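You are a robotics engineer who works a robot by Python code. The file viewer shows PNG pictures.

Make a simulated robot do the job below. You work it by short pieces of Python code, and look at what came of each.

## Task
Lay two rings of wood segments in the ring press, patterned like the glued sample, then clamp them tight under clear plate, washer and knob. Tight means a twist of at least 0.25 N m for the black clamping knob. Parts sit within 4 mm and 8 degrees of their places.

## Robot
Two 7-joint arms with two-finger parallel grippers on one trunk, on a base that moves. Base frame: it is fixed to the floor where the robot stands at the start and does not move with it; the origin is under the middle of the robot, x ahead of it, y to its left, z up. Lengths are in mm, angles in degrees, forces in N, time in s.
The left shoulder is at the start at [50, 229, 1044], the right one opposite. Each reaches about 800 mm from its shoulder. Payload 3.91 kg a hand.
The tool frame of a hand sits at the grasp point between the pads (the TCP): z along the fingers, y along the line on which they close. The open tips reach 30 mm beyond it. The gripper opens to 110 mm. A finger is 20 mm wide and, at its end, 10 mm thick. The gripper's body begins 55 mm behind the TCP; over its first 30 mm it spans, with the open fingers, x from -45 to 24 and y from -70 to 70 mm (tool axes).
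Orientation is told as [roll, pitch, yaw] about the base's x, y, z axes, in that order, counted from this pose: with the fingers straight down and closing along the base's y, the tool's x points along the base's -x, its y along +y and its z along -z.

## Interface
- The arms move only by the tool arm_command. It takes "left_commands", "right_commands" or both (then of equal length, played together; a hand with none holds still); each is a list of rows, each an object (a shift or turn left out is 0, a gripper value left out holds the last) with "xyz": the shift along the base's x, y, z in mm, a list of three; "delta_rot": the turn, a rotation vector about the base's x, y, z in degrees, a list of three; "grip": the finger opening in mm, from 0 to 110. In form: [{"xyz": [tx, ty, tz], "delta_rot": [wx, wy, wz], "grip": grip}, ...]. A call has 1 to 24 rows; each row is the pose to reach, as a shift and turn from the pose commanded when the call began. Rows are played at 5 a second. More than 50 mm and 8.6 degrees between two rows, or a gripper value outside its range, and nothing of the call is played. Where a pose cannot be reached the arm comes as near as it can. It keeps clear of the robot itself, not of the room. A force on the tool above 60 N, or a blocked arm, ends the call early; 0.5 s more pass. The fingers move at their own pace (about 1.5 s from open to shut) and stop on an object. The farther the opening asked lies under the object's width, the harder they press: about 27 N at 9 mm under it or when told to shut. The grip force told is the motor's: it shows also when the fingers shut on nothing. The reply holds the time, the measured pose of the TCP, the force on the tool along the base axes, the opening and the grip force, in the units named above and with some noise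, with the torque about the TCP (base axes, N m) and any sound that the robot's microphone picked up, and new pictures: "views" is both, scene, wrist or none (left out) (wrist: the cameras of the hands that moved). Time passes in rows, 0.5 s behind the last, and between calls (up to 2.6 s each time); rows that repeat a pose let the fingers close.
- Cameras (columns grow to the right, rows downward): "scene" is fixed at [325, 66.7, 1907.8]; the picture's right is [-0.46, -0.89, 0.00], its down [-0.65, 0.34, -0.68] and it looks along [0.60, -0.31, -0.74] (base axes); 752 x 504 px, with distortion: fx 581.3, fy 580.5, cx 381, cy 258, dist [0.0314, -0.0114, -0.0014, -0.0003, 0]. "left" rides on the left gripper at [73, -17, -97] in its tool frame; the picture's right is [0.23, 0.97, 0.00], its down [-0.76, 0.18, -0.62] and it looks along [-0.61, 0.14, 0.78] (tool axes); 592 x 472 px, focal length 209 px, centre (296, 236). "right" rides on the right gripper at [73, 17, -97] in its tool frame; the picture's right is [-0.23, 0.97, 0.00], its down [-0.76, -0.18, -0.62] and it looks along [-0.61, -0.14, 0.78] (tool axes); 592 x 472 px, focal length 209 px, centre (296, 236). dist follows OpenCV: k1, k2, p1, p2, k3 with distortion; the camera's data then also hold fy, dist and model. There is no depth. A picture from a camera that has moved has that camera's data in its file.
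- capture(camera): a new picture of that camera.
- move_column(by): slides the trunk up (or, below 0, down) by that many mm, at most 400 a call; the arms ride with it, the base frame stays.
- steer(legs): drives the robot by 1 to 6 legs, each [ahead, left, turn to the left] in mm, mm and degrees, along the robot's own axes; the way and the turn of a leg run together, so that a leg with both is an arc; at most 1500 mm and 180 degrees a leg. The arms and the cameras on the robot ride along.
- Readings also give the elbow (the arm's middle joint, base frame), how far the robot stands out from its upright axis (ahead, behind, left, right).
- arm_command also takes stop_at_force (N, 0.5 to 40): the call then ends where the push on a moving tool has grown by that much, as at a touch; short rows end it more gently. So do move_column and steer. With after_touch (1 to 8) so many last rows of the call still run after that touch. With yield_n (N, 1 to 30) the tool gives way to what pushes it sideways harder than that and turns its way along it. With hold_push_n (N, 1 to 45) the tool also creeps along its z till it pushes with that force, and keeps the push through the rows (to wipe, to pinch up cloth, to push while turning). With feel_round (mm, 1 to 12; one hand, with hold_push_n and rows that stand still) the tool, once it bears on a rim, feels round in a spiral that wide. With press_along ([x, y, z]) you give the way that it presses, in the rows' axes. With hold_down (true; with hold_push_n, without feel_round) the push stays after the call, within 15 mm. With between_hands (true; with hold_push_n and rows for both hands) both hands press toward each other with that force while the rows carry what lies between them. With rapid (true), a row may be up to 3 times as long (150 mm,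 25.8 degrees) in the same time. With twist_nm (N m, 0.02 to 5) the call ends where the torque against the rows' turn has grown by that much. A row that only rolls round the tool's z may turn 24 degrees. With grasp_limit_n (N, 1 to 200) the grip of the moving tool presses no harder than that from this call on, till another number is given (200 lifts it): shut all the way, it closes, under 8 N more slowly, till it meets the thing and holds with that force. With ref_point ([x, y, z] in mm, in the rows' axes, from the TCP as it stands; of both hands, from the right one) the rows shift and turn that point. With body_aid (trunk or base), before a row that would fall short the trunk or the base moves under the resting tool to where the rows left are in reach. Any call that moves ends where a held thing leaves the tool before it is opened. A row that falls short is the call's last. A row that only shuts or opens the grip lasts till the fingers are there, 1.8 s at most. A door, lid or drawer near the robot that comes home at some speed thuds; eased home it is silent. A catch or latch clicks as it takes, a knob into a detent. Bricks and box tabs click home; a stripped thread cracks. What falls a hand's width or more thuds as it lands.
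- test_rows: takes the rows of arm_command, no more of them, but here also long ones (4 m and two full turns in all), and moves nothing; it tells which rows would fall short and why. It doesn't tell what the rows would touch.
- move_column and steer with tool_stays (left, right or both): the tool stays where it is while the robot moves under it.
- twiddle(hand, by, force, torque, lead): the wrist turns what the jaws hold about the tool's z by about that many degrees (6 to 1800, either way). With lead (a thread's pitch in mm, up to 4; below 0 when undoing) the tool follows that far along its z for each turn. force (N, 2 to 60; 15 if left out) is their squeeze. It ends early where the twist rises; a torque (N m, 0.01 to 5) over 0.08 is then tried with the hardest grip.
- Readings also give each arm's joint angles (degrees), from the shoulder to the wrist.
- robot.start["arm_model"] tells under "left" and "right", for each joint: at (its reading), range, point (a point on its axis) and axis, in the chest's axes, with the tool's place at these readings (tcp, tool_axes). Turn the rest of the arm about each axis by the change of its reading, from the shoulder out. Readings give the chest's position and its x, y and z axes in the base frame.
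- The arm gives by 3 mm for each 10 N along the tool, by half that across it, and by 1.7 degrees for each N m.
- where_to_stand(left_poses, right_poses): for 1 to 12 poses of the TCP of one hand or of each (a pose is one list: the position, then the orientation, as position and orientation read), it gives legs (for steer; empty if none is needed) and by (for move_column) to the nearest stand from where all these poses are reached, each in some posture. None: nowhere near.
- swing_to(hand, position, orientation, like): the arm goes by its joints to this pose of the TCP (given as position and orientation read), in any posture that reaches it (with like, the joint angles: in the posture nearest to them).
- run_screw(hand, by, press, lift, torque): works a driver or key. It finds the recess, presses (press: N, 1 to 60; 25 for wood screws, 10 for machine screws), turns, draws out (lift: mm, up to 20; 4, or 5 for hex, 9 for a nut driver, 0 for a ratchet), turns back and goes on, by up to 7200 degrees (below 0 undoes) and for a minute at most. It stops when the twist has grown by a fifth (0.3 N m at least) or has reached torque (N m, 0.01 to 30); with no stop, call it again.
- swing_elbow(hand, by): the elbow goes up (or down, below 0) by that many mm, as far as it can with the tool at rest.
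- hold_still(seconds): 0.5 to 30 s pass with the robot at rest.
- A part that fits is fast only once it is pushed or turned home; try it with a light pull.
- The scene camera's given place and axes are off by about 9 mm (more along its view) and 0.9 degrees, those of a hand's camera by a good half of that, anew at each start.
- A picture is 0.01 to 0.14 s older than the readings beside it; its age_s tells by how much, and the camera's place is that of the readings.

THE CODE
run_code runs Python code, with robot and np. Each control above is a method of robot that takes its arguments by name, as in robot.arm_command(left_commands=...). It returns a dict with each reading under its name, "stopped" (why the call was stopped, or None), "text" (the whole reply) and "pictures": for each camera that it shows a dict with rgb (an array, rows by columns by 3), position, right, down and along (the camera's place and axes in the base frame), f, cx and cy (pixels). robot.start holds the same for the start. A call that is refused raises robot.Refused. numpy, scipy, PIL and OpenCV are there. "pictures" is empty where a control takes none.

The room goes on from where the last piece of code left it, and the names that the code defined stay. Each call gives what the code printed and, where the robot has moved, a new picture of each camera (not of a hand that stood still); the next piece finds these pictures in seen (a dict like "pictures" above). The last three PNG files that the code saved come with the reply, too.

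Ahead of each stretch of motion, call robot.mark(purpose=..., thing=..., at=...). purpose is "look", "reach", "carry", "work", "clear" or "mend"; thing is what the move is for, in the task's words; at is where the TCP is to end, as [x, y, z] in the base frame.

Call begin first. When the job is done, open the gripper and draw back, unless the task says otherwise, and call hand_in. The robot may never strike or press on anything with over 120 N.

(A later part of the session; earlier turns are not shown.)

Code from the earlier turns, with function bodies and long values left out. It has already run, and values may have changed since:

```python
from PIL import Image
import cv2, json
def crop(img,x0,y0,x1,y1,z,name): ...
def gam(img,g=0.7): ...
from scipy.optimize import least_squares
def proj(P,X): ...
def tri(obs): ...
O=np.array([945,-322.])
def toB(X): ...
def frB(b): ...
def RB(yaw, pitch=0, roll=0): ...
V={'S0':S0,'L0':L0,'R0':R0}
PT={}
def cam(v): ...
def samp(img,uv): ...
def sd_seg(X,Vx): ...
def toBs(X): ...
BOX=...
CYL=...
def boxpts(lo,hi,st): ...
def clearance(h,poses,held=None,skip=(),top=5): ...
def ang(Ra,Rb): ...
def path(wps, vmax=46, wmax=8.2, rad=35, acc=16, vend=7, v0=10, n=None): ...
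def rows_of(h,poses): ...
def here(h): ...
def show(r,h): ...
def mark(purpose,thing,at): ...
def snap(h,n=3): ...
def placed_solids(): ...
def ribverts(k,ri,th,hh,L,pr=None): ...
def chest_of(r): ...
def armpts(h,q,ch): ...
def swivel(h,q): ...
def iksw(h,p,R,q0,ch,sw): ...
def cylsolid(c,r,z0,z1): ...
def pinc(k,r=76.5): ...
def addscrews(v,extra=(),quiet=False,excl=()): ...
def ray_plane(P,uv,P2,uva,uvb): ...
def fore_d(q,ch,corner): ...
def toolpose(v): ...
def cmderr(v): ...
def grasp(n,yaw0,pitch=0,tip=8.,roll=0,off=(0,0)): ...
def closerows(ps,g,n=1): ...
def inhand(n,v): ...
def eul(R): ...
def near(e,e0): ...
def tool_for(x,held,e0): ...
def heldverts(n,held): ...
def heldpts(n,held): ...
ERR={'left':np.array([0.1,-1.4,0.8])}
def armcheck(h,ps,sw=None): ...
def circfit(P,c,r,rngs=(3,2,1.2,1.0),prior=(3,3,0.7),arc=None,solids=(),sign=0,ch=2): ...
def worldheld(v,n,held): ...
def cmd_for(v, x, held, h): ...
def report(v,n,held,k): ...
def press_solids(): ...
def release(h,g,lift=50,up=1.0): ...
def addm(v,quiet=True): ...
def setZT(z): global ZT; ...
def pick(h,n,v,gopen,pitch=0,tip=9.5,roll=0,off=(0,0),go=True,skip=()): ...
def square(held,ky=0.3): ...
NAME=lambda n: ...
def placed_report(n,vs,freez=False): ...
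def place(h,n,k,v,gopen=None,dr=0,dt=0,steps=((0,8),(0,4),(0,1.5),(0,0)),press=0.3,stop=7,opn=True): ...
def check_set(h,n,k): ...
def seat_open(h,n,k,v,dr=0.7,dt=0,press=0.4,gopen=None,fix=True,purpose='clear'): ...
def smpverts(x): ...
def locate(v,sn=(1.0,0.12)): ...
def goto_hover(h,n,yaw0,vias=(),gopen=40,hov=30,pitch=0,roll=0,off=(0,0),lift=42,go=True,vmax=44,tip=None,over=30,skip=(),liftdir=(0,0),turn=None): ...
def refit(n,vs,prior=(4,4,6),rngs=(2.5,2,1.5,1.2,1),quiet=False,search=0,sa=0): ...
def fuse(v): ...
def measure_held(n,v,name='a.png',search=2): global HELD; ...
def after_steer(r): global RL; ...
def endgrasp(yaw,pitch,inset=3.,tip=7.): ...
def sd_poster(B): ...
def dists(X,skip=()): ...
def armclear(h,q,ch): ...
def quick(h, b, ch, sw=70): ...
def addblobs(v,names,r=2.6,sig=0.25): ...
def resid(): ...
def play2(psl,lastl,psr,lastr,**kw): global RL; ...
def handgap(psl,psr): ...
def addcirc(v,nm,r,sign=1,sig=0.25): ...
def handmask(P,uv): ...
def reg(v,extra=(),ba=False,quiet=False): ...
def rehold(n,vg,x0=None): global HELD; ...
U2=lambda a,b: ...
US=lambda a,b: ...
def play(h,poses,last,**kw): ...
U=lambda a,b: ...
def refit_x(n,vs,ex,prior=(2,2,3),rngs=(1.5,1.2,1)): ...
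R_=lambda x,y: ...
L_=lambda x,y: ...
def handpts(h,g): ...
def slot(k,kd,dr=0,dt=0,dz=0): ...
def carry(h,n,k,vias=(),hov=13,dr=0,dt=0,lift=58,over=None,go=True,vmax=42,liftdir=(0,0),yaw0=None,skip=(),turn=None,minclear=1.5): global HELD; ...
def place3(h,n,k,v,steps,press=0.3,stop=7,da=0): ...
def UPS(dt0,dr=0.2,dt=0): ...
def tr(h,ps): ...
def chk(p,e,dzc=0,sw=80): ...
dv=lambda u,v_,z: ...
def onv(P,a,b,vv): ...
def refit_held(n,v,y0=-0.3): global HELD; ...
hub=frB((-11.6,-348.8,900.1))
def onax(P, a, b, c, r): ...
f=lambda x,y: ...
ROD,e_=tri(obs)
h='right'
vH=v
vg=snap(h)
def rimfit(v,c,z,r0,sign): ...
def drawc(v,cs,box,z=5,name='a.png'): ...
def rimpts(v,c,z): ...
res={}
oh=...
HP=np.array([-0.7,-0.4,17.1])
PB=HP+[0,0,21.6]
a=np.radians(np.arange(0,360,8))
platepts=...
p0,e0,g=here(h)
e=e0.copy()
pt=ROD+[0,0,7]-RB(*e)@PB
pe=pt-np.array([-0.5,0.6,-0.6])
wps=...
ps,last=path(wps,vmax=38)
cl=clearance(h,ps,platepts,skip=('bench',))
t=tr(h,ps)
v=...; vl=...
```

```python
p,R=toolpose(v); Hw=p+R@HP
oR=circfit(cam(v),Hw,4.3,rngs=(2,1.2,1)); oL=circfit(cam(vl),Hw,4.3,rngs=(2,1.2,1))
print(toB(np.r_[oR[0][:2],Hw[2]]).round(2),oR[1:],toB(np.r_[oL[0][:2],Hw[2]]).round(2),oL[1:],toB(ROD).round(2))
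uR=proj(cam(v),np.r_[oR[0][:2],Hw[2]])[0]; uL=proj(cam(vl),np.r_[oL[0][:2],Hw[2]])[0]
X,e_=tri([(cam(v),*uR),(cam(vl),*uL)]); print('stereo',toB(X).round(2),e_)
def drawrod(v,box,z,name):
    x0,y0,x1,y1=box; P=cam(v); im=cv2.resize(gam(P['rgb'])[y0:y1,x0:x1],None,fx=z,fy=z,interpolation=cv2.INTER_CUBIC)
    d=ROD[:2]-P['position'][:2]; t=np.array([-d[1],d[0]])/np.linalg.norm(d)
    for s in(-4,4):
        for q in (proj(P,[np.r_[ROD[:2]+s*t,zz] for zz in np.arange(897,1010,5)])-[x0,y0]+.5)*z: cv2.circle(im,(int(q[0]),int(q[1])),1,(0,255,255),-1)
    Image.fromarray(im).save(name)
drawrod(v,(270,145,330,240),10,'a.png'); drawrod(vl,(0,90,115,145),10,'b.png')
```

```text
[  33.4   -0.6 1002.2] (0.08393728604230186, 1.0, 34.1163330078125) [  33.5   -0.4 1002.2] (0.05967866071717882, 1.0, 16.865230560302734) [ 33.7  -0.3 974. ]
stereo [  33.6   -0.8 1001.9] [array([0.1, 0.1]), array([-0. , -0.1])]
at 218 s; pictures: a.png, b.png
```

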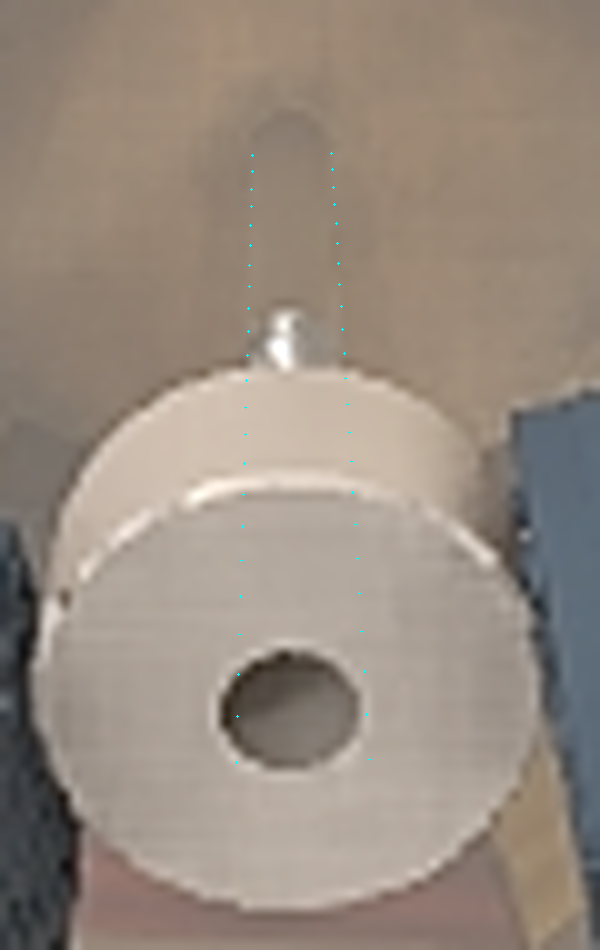

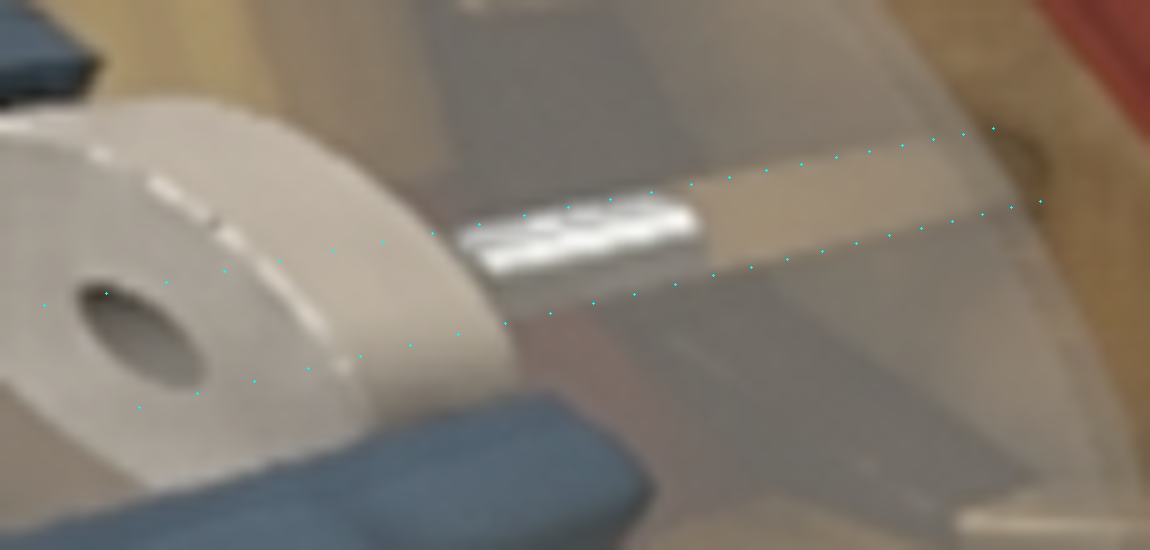

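```python
p0,e0,g=here(h); c=np.r_[frB((0.2,0.35))-O,0]
zs=[2.5,5,7,9,12,16,21,26,31,36,40,42.6,44,44.7]
ps=[(p0+c-[0,0,z],RB(*e0),g) for z in zs]
r=play(h,ps,np.r_[ps[-1][0],e0,g],stop_at_force=7); print(r['stopped'],r['right_torque'])
v=snap(h); reg(v); p,R=toolpose(v); print('plate bottom',toB(p+R@PB).round(2))
crop(gam(V[v]['rgb']),150,30,450,290,4,'a.png'); vl=snap('left'); crop(gam(V[vl]['rgb']),0,0,190,200,6,'b.png')
```

```text
t 220.8 stop None B [ 33.6   0.8 975.7] d [-0.4  0.8  0.1] rpy [  0.2   0.  -29.9] F [-0.2, -1.0, 0.7] open 31.4 gf 27.1 q [81.3, 31.0, -102.0, 111.5, -103.5, 77.5, -41.9] elbow [ 108.5 -283.9 1234. ] chest z 1279.9
   >> right joints allow a turn about the tool's z of: [220.0, -130.0]
None [-0.06, -0.01, -0.02]
view R62
R62 [] None cmderr [-0.34  0.7   0.12] [0.11 0.   0.08]
plate bottom [ 34.1   0.1 937. ]
view L42
at 221 s; pictures: scene, right, a.png, b.png
```

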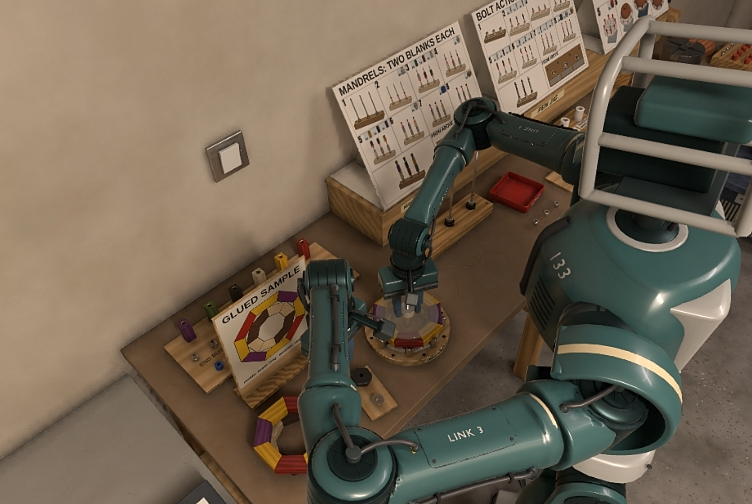

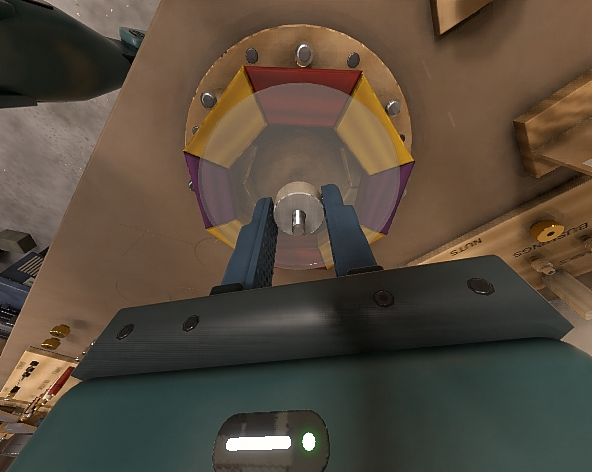

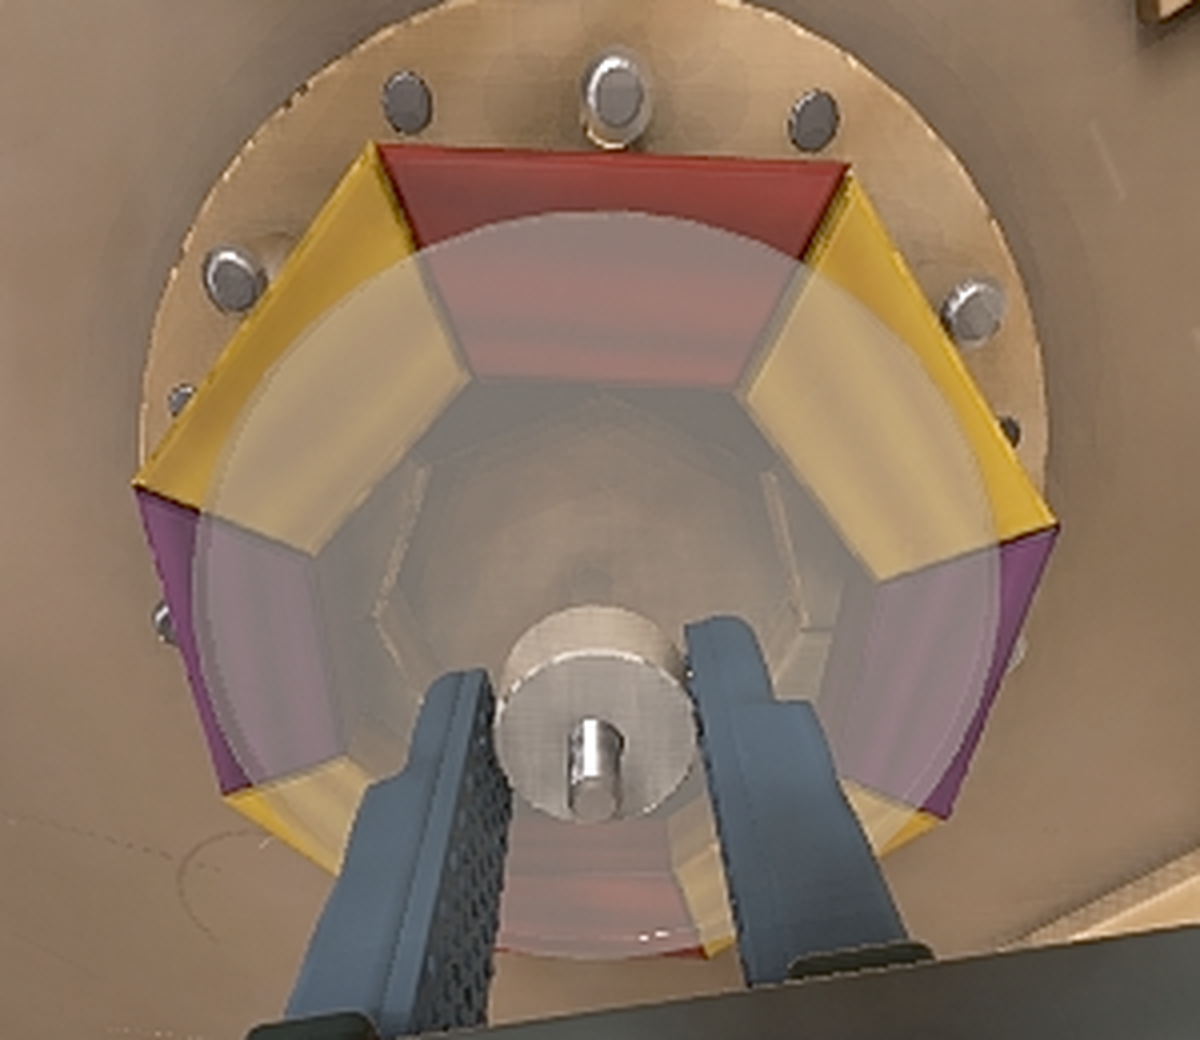

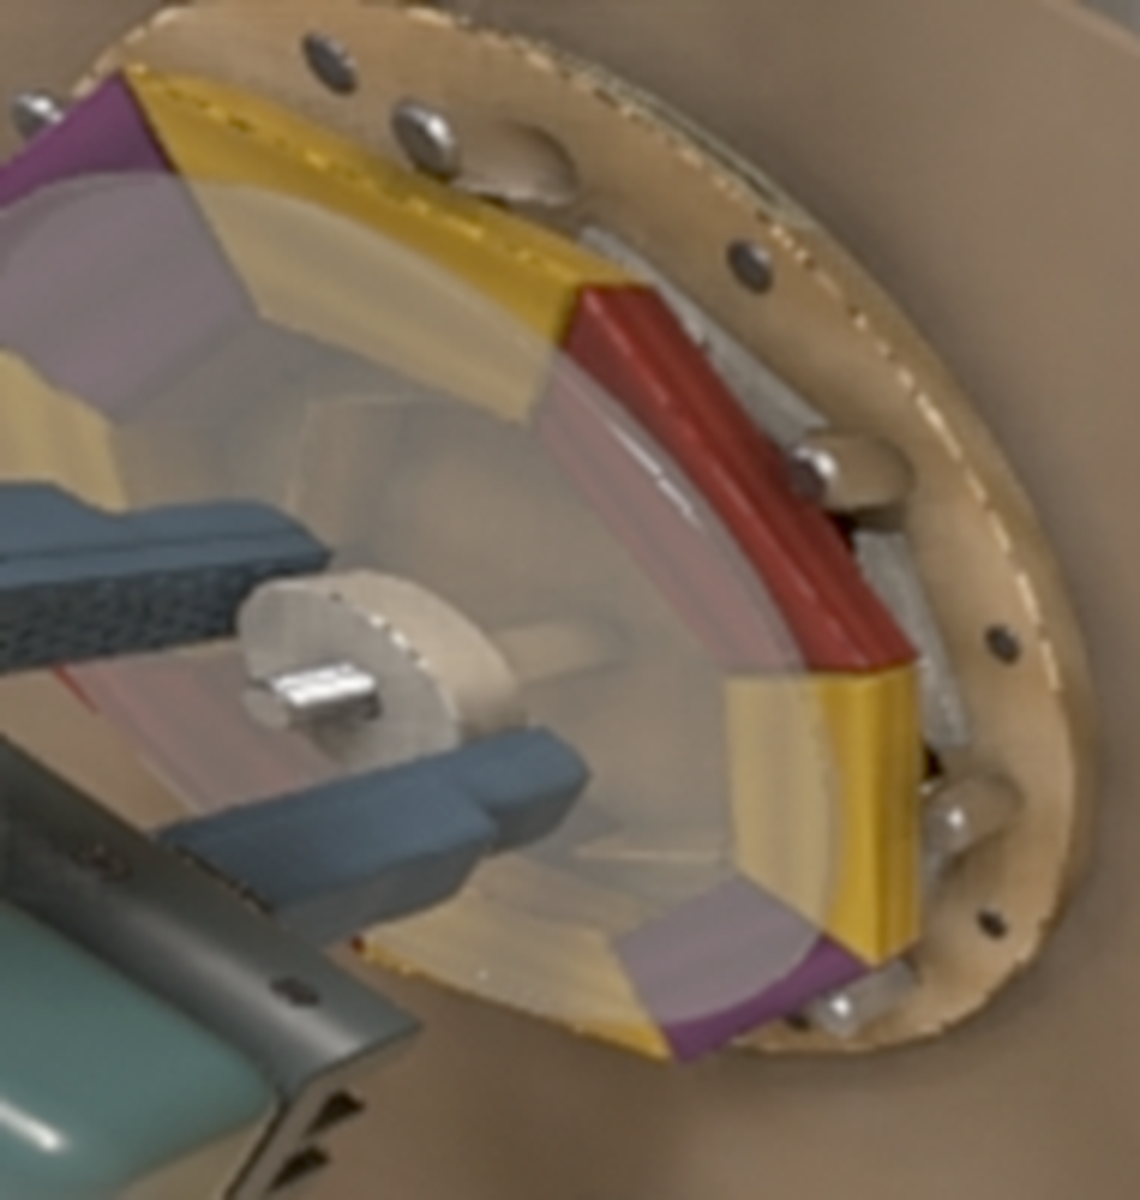

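```python
p0,e0,g=here(h); mark('clear','clear plate',p0)
r=play(h,[(p0,RB(*e0),44)],np.r_[p0,e0,44]); w=snap(h); reg(w)
P=cam(w); o=circfit(P,np.r_[ROD[:2],958.1],15.8,rngs=(2,1.2,1)); print(toB(np.r_[o[0][:2],0]).round(2),o[0][2],o[1:])
crop(gam(V['R18']['rgb']),65,0,230,185,6,'a.png'); crop(gam(V['R56']['rgb']),360,0,510,160,7,'b.png'); crop(gam(V['L42']['rgb']),195,55,295,175,9,'c.png')
```

```text
t 221.4 stop None B [ 32.8   1.2 975. ] d [-1.3  0.9 -0.6] rpy [  0.2   0.  -29.9] F [0.1, 0.0, 0.9] open 44.4 gf 0.0 q [81.1, 30.9, -102.1, 111.4, -103.6, 77.4, -41.9] elbow [ 105.2 -283.8 1230.8] chest z 1279.9
   >> right joints allow a turn about the tool's z of: [220.0, -130.0]
view R63
R63 ['h2', 'h3'] (array([0.35, 0.35, 0.43]), 0.06) cmderr [-0.16  0.4  -1.48] [0.2  0.03 0.17]
[33.6  0.1  0. ] 15.685140170748703 (0.19084476549899948, 1.0, 17.263282775878906)
at 221 s; pictures: scene, right, a.png, b.png, c.png
```

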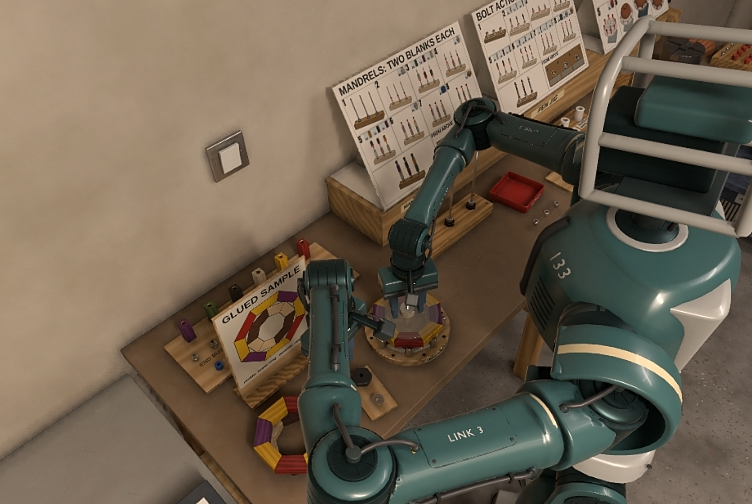

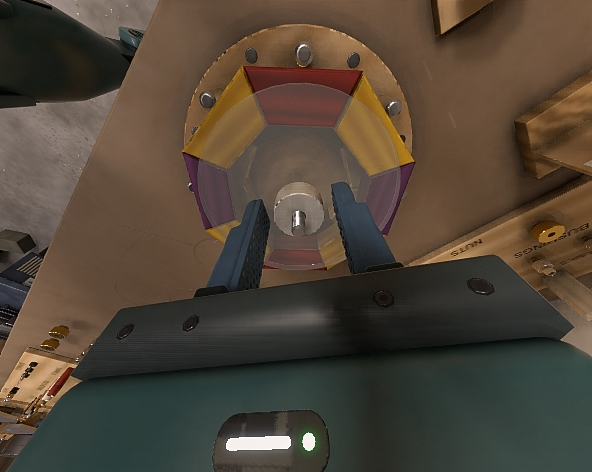

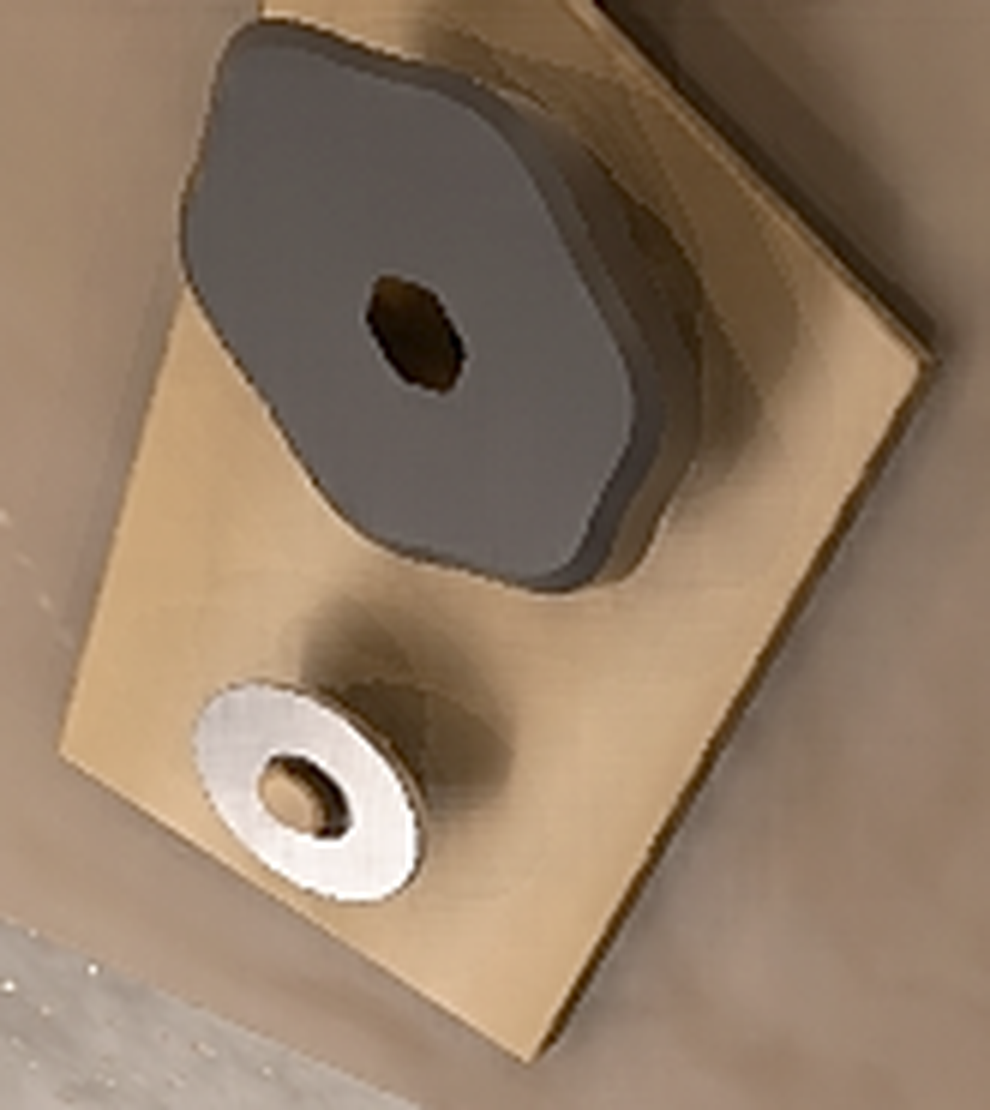

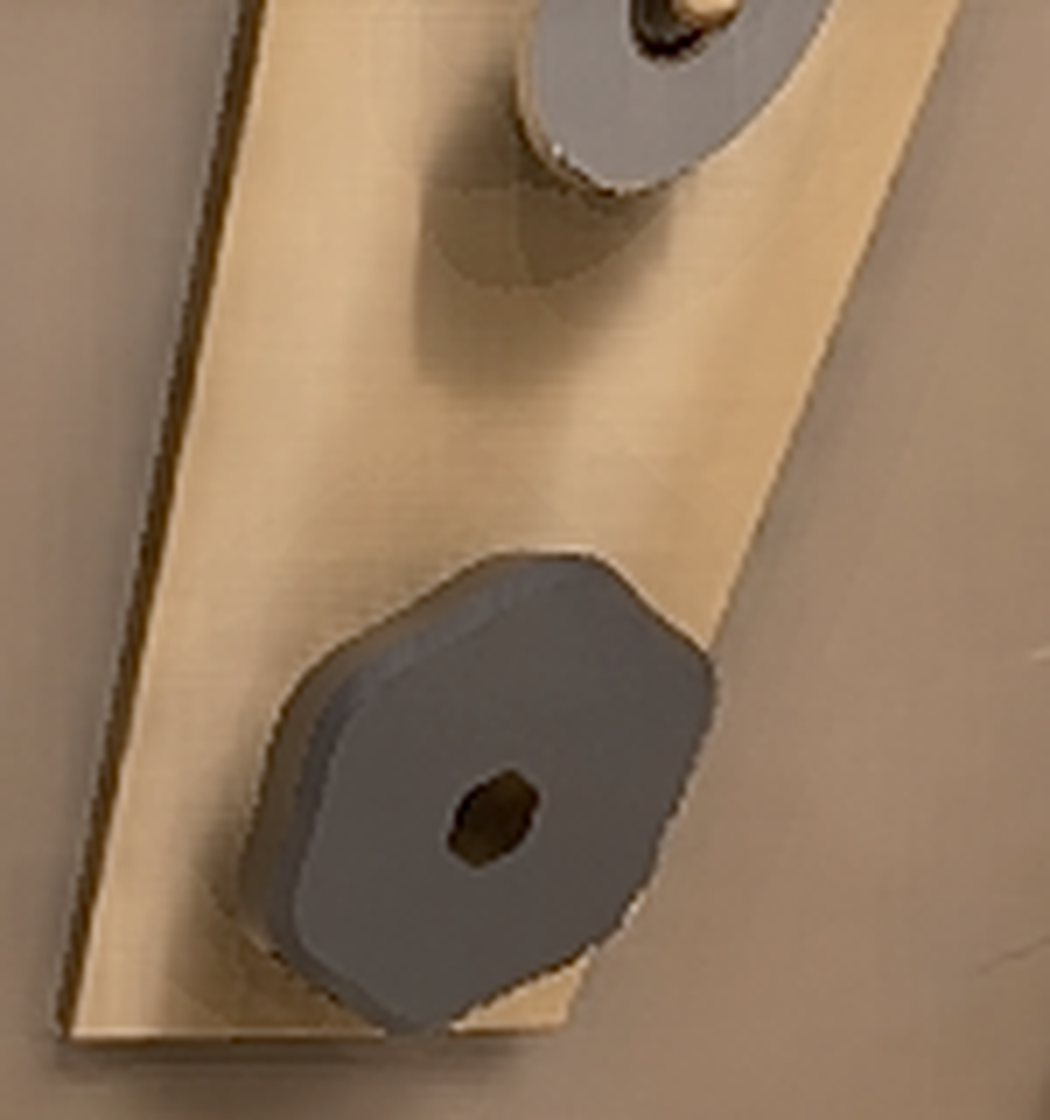

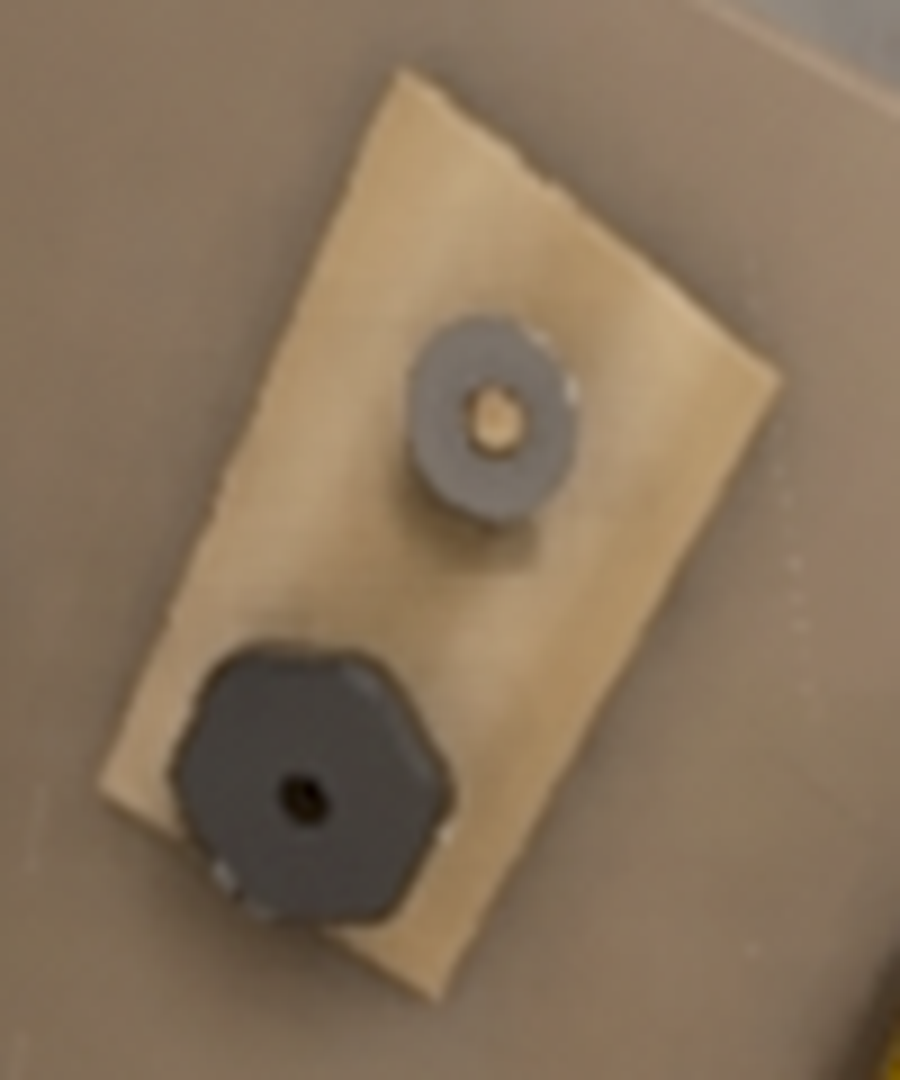

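```python
reg('L42'); vs=['R18','R19','R20','L39','L41','L42']
W0=frB((-44,171,900))
def multicirc(vs,c,r,it=3,**kw):
    c=np.array(c,float)
    for i in range(it):
        obs=[];rs=[]
        for vv in vs:
            o=circfit(cam(vv),c,r,rngs=(3,2,1.2,1) if i==0 else (1.5,1),**kw)
            if o is None: continue
            obs.append((cam(vv),*proj(cam(vv),np.r_[o[0][:2],c[2]])[0])); rs.append(o[0][2])
        c,e_=tri(obs); r=np.median(rs)
    return c,np.round(rs,2),np.abs(e_).max()
ob=[(cam('R18'),65+305/6-.5,795/6-.5),(cam('L42'),195+494/9-.5,55+420/9-.5)]; W0,e_=tri(ob); print(toB(W0),e_)
WC,rs,e_=multicirc(vs,W0,12); print('washer',toB(WC).round(2),rs,e_)
for vv in['R18','R19']: o=circfit(cam(vv),WC,4.4,rngs=(1.2,1)); print('inner',toB(np.r_[o[0][:2],0]).round(2),o[0][2].round(2),o[1:])
pt_,e_=tri([(cam('R18'),65+291/6-.5,797/6-.5),(cam('L42'),195+496/9-.5,55+419/9-.5)]); print('peg top',toB(pt_).round(1),e_)
print('board',[toB(tri([(cam('R18'),65+a/6-.5,b/6-.5),(cam('L42'),195+c/9-.5,55+d/9-.5)])[0]).round(1) for a,b,c,d in[(62,750,780,375),(530,1060,402,68),(925,362,100,790)]])
K0=frB((9.5,159.6,909.6)); KC,rs,e_=multicirc(['R18','R19','R56','R57','R58','L39','L42'],K0,3.5); print('knob hole',toB(KC).round(2),rs,e_)
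def rect(v,c,half=30,px=14):
    g=np.arange(-half,half,1/px); U,Vv=np.meshgrid(-g,-g,indexing='ij'); eu=frB((1,0))-O; ev=frB((0,1))-O
    X=np.c_[c[:2]+U.reshape(-1,1)*eu+Vv.reshape(-1,1)*ev,np.full(U.size,c[2])]; uv=proj(cam(v),X).astype(np.float32).reshape(*U.shape,2)
    im=cv2.remap(gam(V[v]['rgb']),uv[...,0],uv[...,1],cv2.INTER_CUBIC); m=half*px
    for r_ in(10,20): cv2.circle(im,(m,m),r_*px,(0,255,255),1)
    return im
Image.fromarray(np.hstack([rect(vv,KC,28,8) for vv in['R18','R57','L42']])).save('a.png')
Image.fromarray(np.hstack([rect(vv,WC,22,10) for vv in['R18','R20','L42']])).save('b.png')
```

```text
L42 ['h2', 'h3', 'h4'] (array([0.64, 0.59, 0.71]), 0.11) cmderr [-0.7  -1.47 -0.43] [ 0.16 -0.13  0.2 ]
[-46.6 171.1 898.8] [array([0.8, 1. ]), array([0.3, 0.6])]
washer [-46.6 170.9 898.7] [11.8 11.8 11.8 12.1 11.9 11.9] 0.4
inner [-46.7 171.1   0. ] 4.75 (0.14459084627658808, 1.0, 57.97134780883789)
inner [-46.7 170.9   0. ] 4.77 (0.12443684527248086, 1.0, 57.83220291137695)
peg top [-47.  171.6 900.2] [array([0.9, 1.2]), array([0.4, 0.7])]
board [array([-65.6, 205.4, 884.9]), array([-77.4, 147.7, 885.3]), array([ 29.9, 124.8, 885.9])]
knob hole [  9.8 159.5 909.2] [4.  4.  4.  4.  4.  3.8 3.8] 0.5
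at 221 s; pictures: a.png, b.png
```

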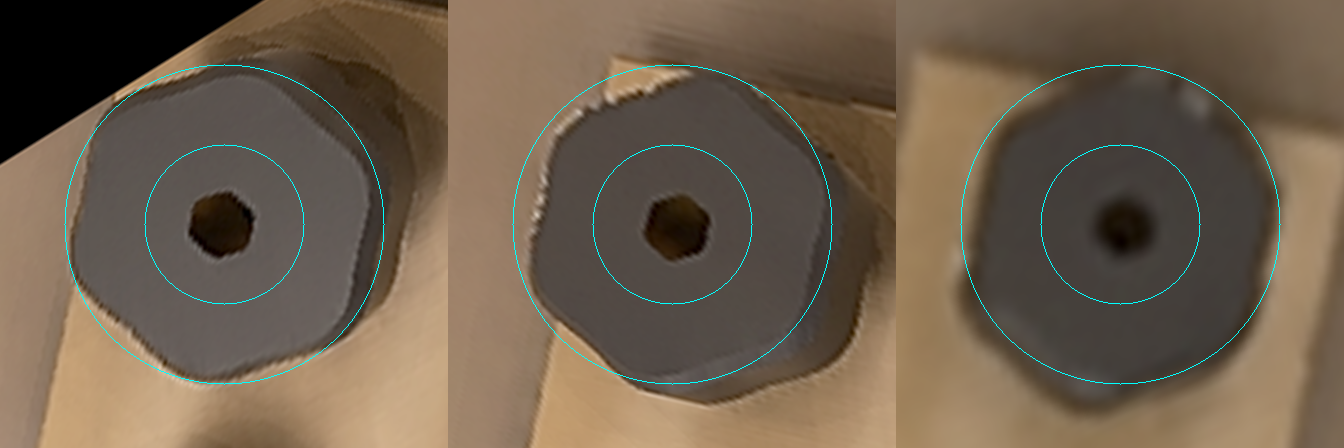

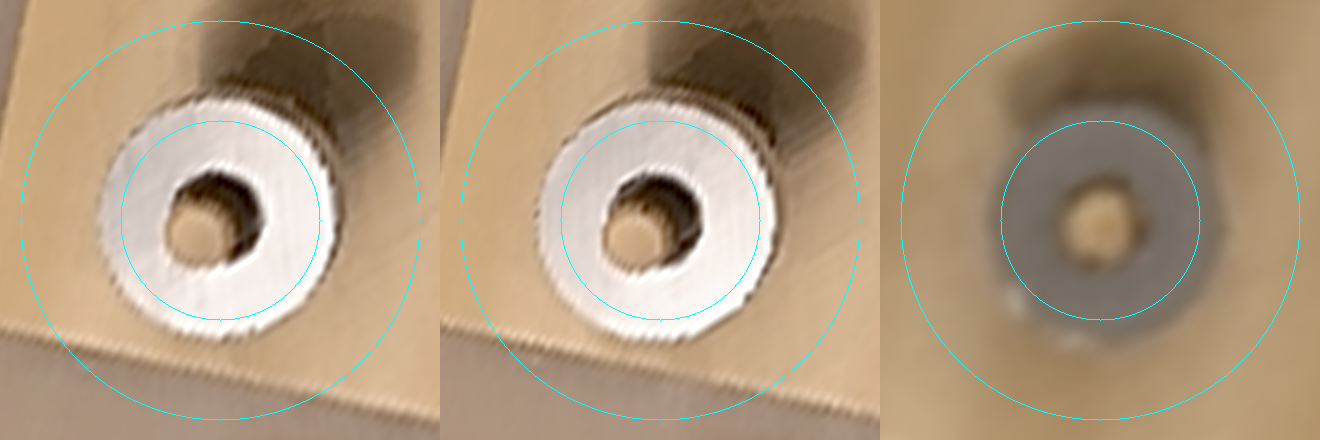

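```python
CYL['washer']=(tuple(toB(WC)[:2]),12,901); CYL['hub']=((33.7,-0.3),16,958.3); CYL['plate']=((33.7,-0.3),66,942); BOX['kboard']=((-80,124,800),(44,208,886))
ERR['left']=np.array([-0.6,-1.4,-0.6])
p0,e0,g=here('right'); eR=np.array([28.,0,0])
wr=[here('right'),(p0+[0,0,52],e0,g,24),(frB((52,-215,1072)),eR,g)]
psr,lastr=path(wr,vmax=40)
p0,e0,g=here('left'); eL=np.array([5.,0,0]); pw=WC+[0,0,25.0]-ERR['left']
wl=[here('left'),(pw+[0,0,60],eL,38,25),(pw+[0,0,24],eL,38)]
psl,lastl=path(wl,vmax=40,n=len(psr))
print(len(psr),clearance('right',psr),armcheck('right',psr)); print(len(psl),clearance('left',psl),armcheck('left',psl))
```

```text
11 [('hub', (5.8, 0)), ('plate', (11.4, 0)), ('rod', (17.7, 0)), ('yellow1', (21.5, 0)), ('purple2', (21.8, 0))] ('arm', {'fore': ('m1', 116), 'elbow': ('m2', 95), 'upper': ('m2', 113)}, 'ikerr', 0, 'q end', array([  98.,   79., -103.,  137.,  -93.,   85., -124.]), 'sw', 87)
11 [('washer', (16.4, 10)), ('knob', (22.8, 10)), ('kboard', (30.3, 10)), ('bench', (36.9, 10)), ('sample', (53.8, 10))] ('arm', {'fore': ('card', 157), 'elbow': ('card', 315), 'upper': ('card', 333)}, 'ikerr', 0, 'q end', array([  84.,   32., -110.,  110.,   76.,  -70.,   61.]), 'sw', 80)
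at 221 s; pictures: none, as the robot has not moved
```

```python
play2(psl,lastl,psr,lastr,test=True)
mark('reach','washer',WC+[0,0,25])
r=play2(psl,lastl,psr,lastr); h='left'
v=snap('left'); reg(v); vr=snap('right'); reg(vr)
o=circfit(cam(v),WC,12,rngs=(3,2,1.2,1)); print(toB(np.r_[o[0][:2],0]).round(2),o[0][2],o[1:],toB(WC))
crop(gam(V[v]['rgb']),170,90,420,300,4,'a.png')
```

```text
every row is in reach
t 224.1 stop None B [-45.6 171.8 949.2] d [ 0.1 -0.2  0.9] rpy [ 0.  -0.1  5.1] F [-0.1, 0.2, -0.7] open 36.9 gf 0.1 q [85.7, 31.9, -112.0, 110.7, 77.3, -68.9, 61.5] elbow [-217.1  391.3 1249.6] chest z 1278.9
   >> left joints allow a turn about the tool's z of: [230.0, -110.0]
   >> right joints allow a turn about the tool's z of: [290.0, -40.0]
t 224.1 stop None B [  52.9 -214.8 1070.7] d [ 0.7  0.5 -1.3] rpy [ 0.2 -0.3 27.7] F [0.0, 0.2, 0.2] open 44.4 gf 0.0 q [92.8, 79.5, -97.3, 137.6, -93.2, 86.2, -124.1] elbow [  -1.  -509.9 1280.9] chest z 1278.9
   >> left joints allow a turn about the tool's z of: [230.0, -110.0]
   >> right joints allow a turn about the tool's z of: [290.0, -40.0]
view L43
L43 ['h2', 'h3'] (array([0.44, 0.43, 0.48]), 0.06) cmderr [-0.53 -1.77 -0.52] [-0.01  0.07  0.08]
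view R64
R64 ['h4', 'h5', 'h6', 'h7'] (array([0.62, 0.56, 0.59]), 0.16) cmderr [-0.59 -0.07 -0.5 ] [ 0.42 -0.06 -0.27]
[-46.7 170.8   0. ] 11.92544352712393 (0.0812846512337829, 1.0, 9.284932136535645) [-46.6 170.9 898.7]
at 224 s; pictures: scene, right, left, a.png
```

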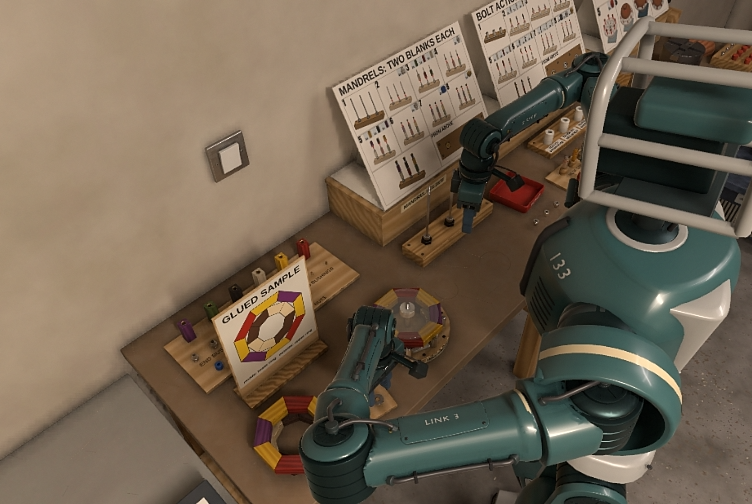

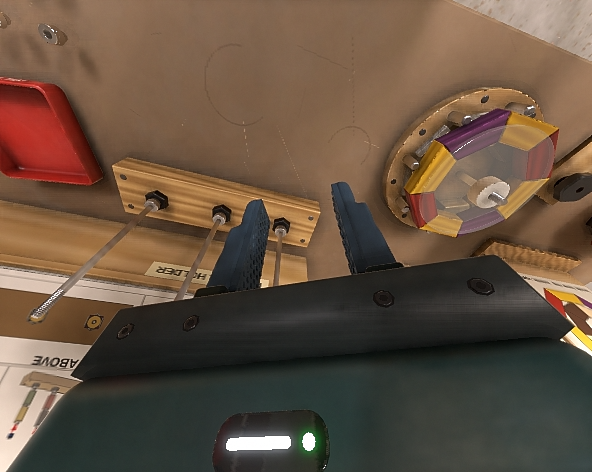

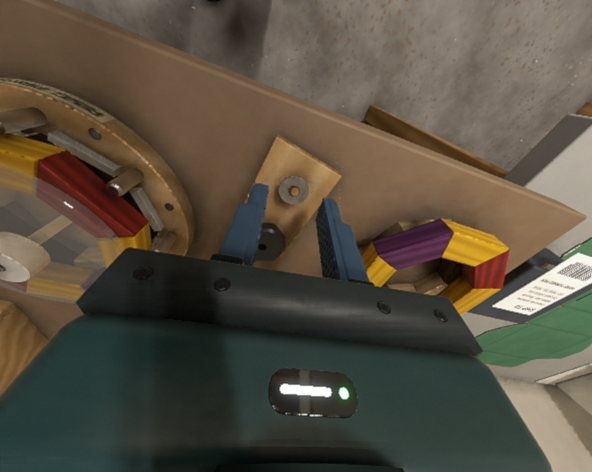

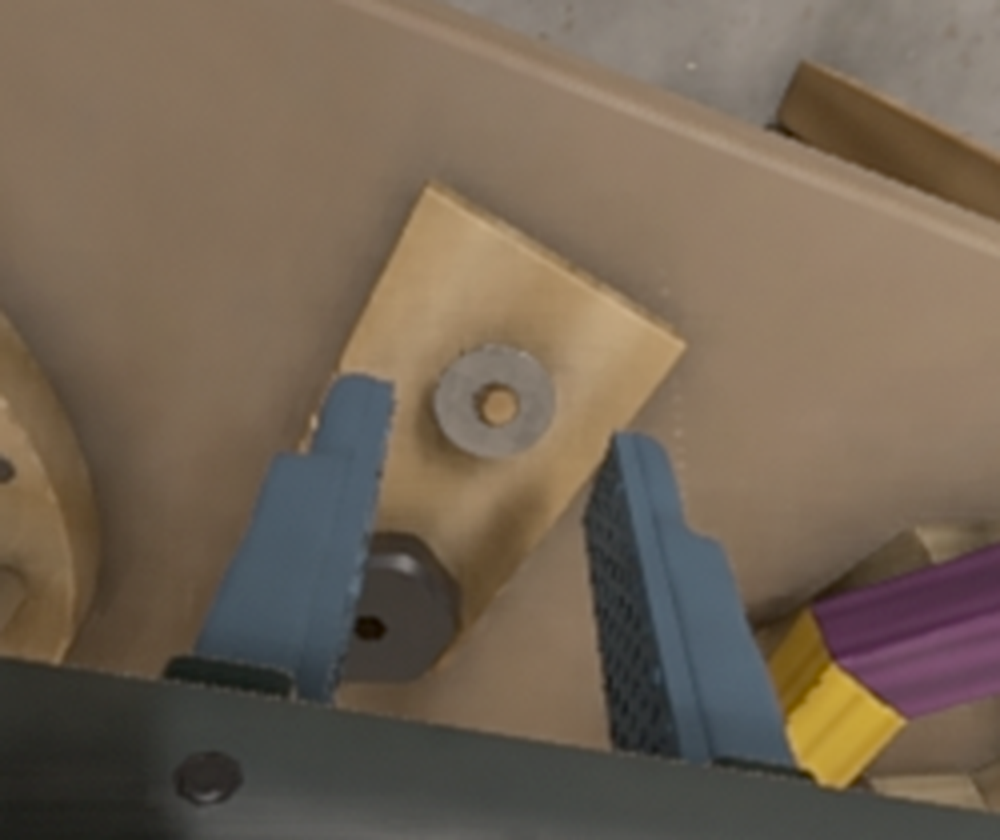

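```python
im=gam(V[v]['rgb'])[70:135,15:125]; Image.fromarray(im).resize((1100,650),Image.LANCZOS).rotate(200).save('b.png')
dp,dr_=cmderr(v); p0,e0,g=here(h); pc=WC+[0,0,24.6]-dp
ps,last=path([here(h),(pc+[0,0,11],e0,37,6),(pc,e0,33)],vmax=20,vend=4); ps=closerows(ps,14,2); last[6]=14
r=play(h,ps,last); vg=snap(h); reg(vg)
P=cam(vg); p,R=toolpose(vg)
for nm,r_ in[('hole',4.75),('rim',11.9)]:
    o=circfit(P,WC,r_,rngs=(2,1.2,1))
    if o: print(nm,toB(np.r_[o[0][:2],900]).round(2)[:2],o[0][2].round(2),np.round(o[1:],2),'in tool',(R.T@(np.r_[o[0][:2],WC[2]]-p)).round(2))
crop(gam(V[vg]['rgb']),230,150,360,270,8,'a.png')
```

```text
t 225.7 stop None B [-45.9 173.1 924.2] d [-0.6  0.5  0.4] rpy [ 0.1 -0.1  5.1] F [-0.2, -0.4, 0.0] open 22.1 gf 22.6 q [82.8, 31.0, -113.1, 108.4, 74.6, -67.0, 61.4] elbow [-214.2  392.9 1236.1] chest z 1278.9
   >> left joints allow a turn about the tool's z of: [230.0, -110.0]
view L44
L44 ['h2', 'h3'] (array([0.4 , 0.4 , 0.41]), 0.05) cmderr [-0.51 -2.05 -0.4 ] [0.01 0.06 0.04]
hole [-46.6 170.9] 4.39 [ 0.1  1.  11.9] in tool [-0.1  0.3 24.7]
rim [-46.4 171.1] 12.18 [ 0.1  0.5 13.6] in tool [-0.3  0.4 24.7]
at 226 s; pictures: scene, left, b.png, a.png
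```

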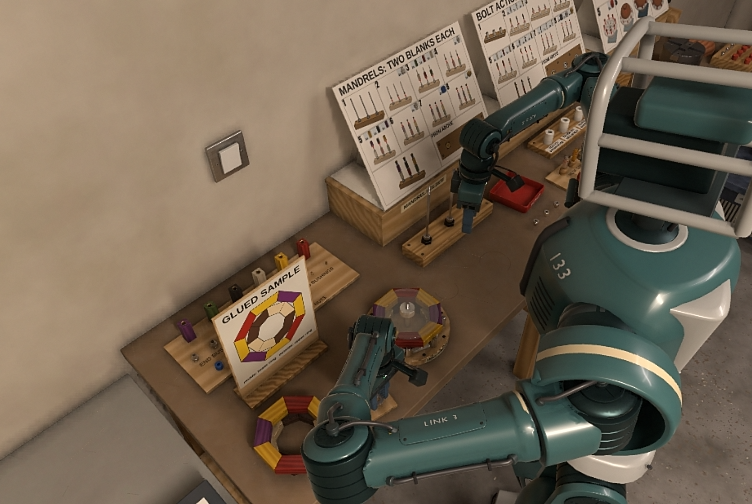

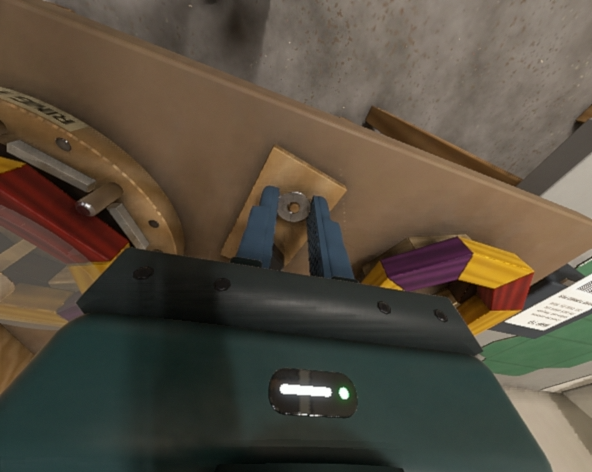

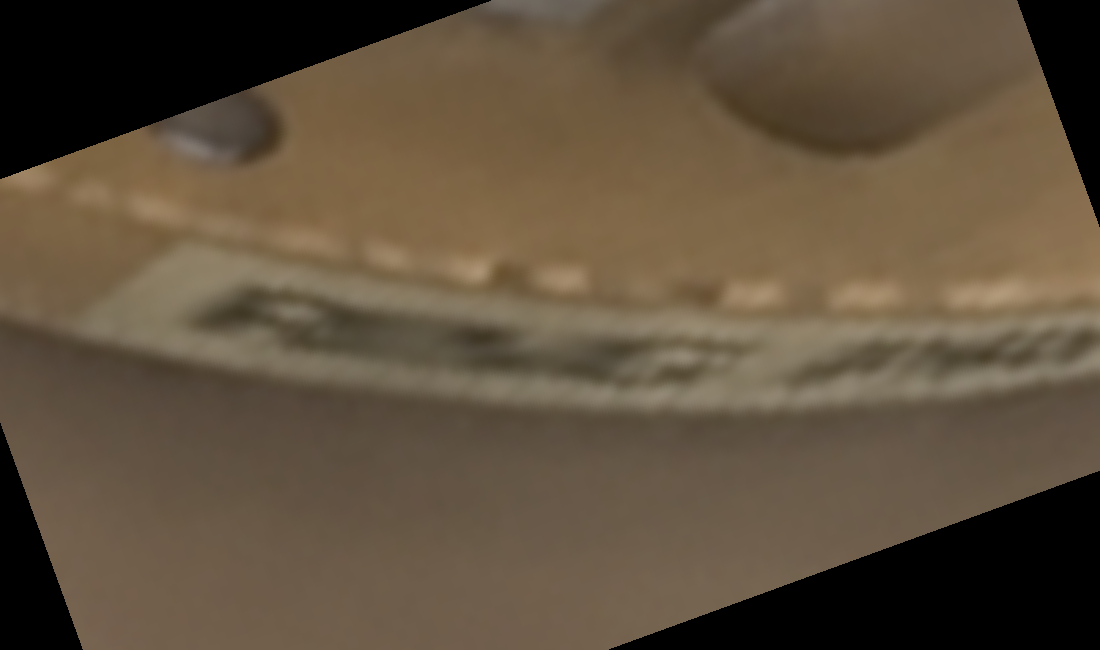

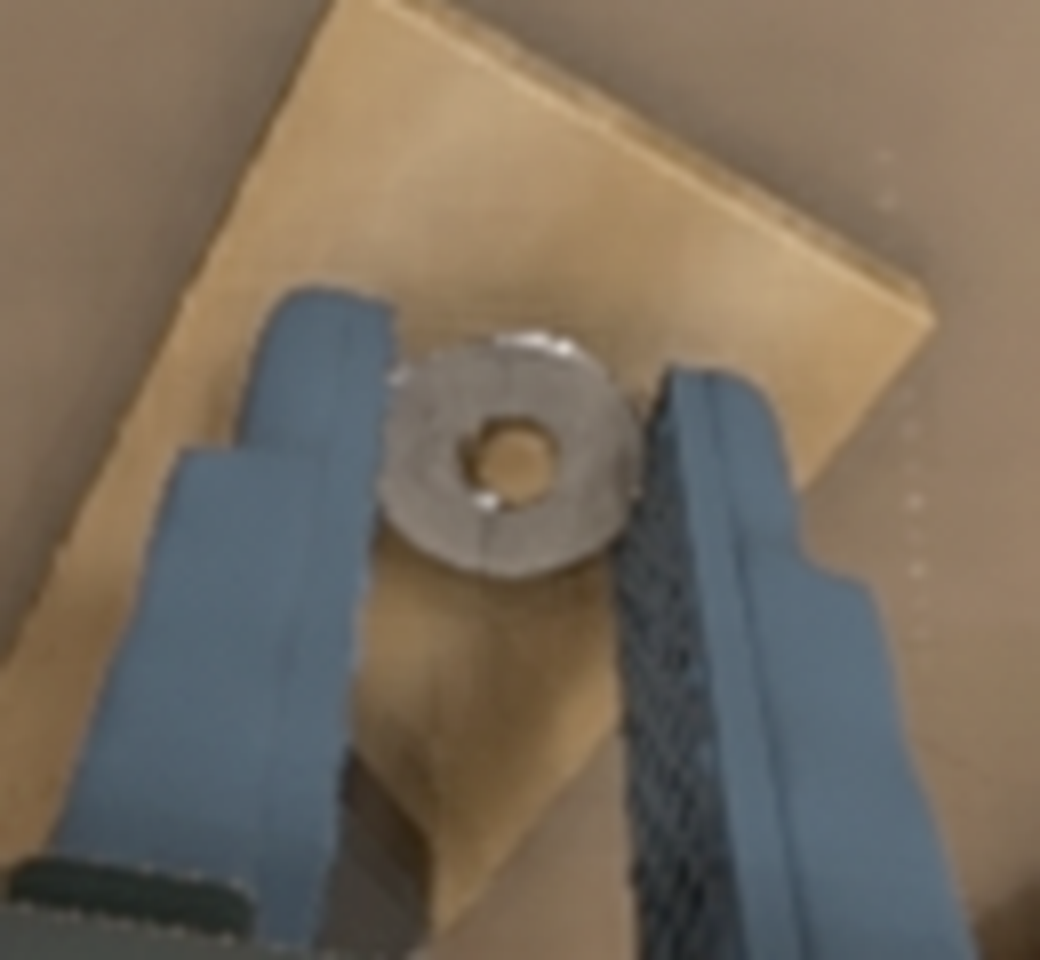

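```python
WH=np.array([-0.2,0.3,24.7]); CYL.pop('washer')
p0,e0,g=here(h); e=e0.copy(); pt=ROD+[0,0,5+2.5]-RB(*e)@WH; pe=pt-np.array([-0.5,-1.6,-0.5])
wps=[here(h),(p0+[0,0,70],e0,g,40),(pe+np.r_[frB((-22,48))-O,18],e,g,40),(pe+[0,0,13],e,g,8),(pe,e,g)]
ps,last=path(wps,vmax=38,v0=5); cl=clearance(h,ps,skip=('bench',)); print(len(ps),cl,armcheck(h,ps),[toB(a).round(0).tolist() for a,b,c in ps])
mark('carry','washer',ROD*[1,1,0]+[0,0,989.5])
play(h,ps,last); v=snap(h); reg(v); vr=snap('right'); reg(vr); p,R=toolpose(v); Ww=p+R@WH; print('washer top - rod tip',(toB(Ww)-toB(ROD)).round(2))
for vv in(v,vr):
    for r_ in(4.75,11.9):
        o=circfit(cam(vv),Ww,r_,rngs=(2,1.2,1))
        if o: print(vv,r_,toB(np.r_[o[0][:2],Ww[2]]).round(2),o[0][2].round(2),np.round(o[1:],2))
drawrod(v,(250,160,340,240),10,'a.png'); drawrod(vr,(450,150,570,240),9,'b.png')
```

```text
10 [('rod', (2.0, 9)), ('kboard', (10.7, 0)), ('hub', (16.4, 9)), ('knob', (21.8, 0)), ('plate', (32.7, 9))] ('arm', {'fore': ('card', 138), 'elbow': ('card', 218), 'upper': ('card', 236)}, 'ikerr', 0, 'q end', array([  91.,   -1., -106.,   90.,   91.,  -74.,   70.]), 'sw', 78) [[-46.0, 172.0, 929.0], [-46.0, 172.0, 949.0], [-43.0, 166.0, 984.0], [-29.0, 138.0, 1002.0], [-14.0, 105.0, 1011.0], [1.0, 73.0, 1018.0], [17.0, 39.0, 1023.0], [29.0, 13.0, 1021.0], [34.0, 1.0, 1013.0], [34.0, 1.0, 1007.0]]
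t 228.1 stop None B [  33.2    0.  1007.2] d [-1.  -1.   0.5] rpy [ 0.1 -0.1  5.1] F [-0.1, -0.7, 0.3] open 22.1 gf 22.7 q [88.1, -0.4, -102.9, 89.4, 88.2, -77.2, 69.8] elbow [-111.6  257.1 1264.9] chest z 1279.3
   >> left joints allow a turn about the tool's z of: [240.0, -100.0]
view L45
L45 ['h3', 'h4', 'h5'] (array([0.42, 0.42, 0.41]), 0.17) cmderr [-0.31 -1.48 -0.94] [-0.01  0.14 -0.02]
view R65
R65 ['h4', 'h5', 'h6', 'h7'] (array([0.63, 0.59, 0.59]), 0.23) cmderr [-0.77  0.25 -0.86] [ 0.27 -0.06  0.15]
washer top - rod tip [0.2 0.1 7.1]
L45 4.75 [ 34.5  -0.3 981. ] 4.78 [ 0.1  1.  10.1]
L45 11.9 [ 33.4  -0.4 981. ] 12.39 [0.2 0.5 7.5]
R65 4.75 [ 35.6   1.  981. ] 4.23 [0.2 1.  2.2]
R65 11.9 [ 32.   -0.4 981. ] 11.54 [0.2 1.  3.2]
at 228 s; pictures: scene, left, a.png, b.png
```

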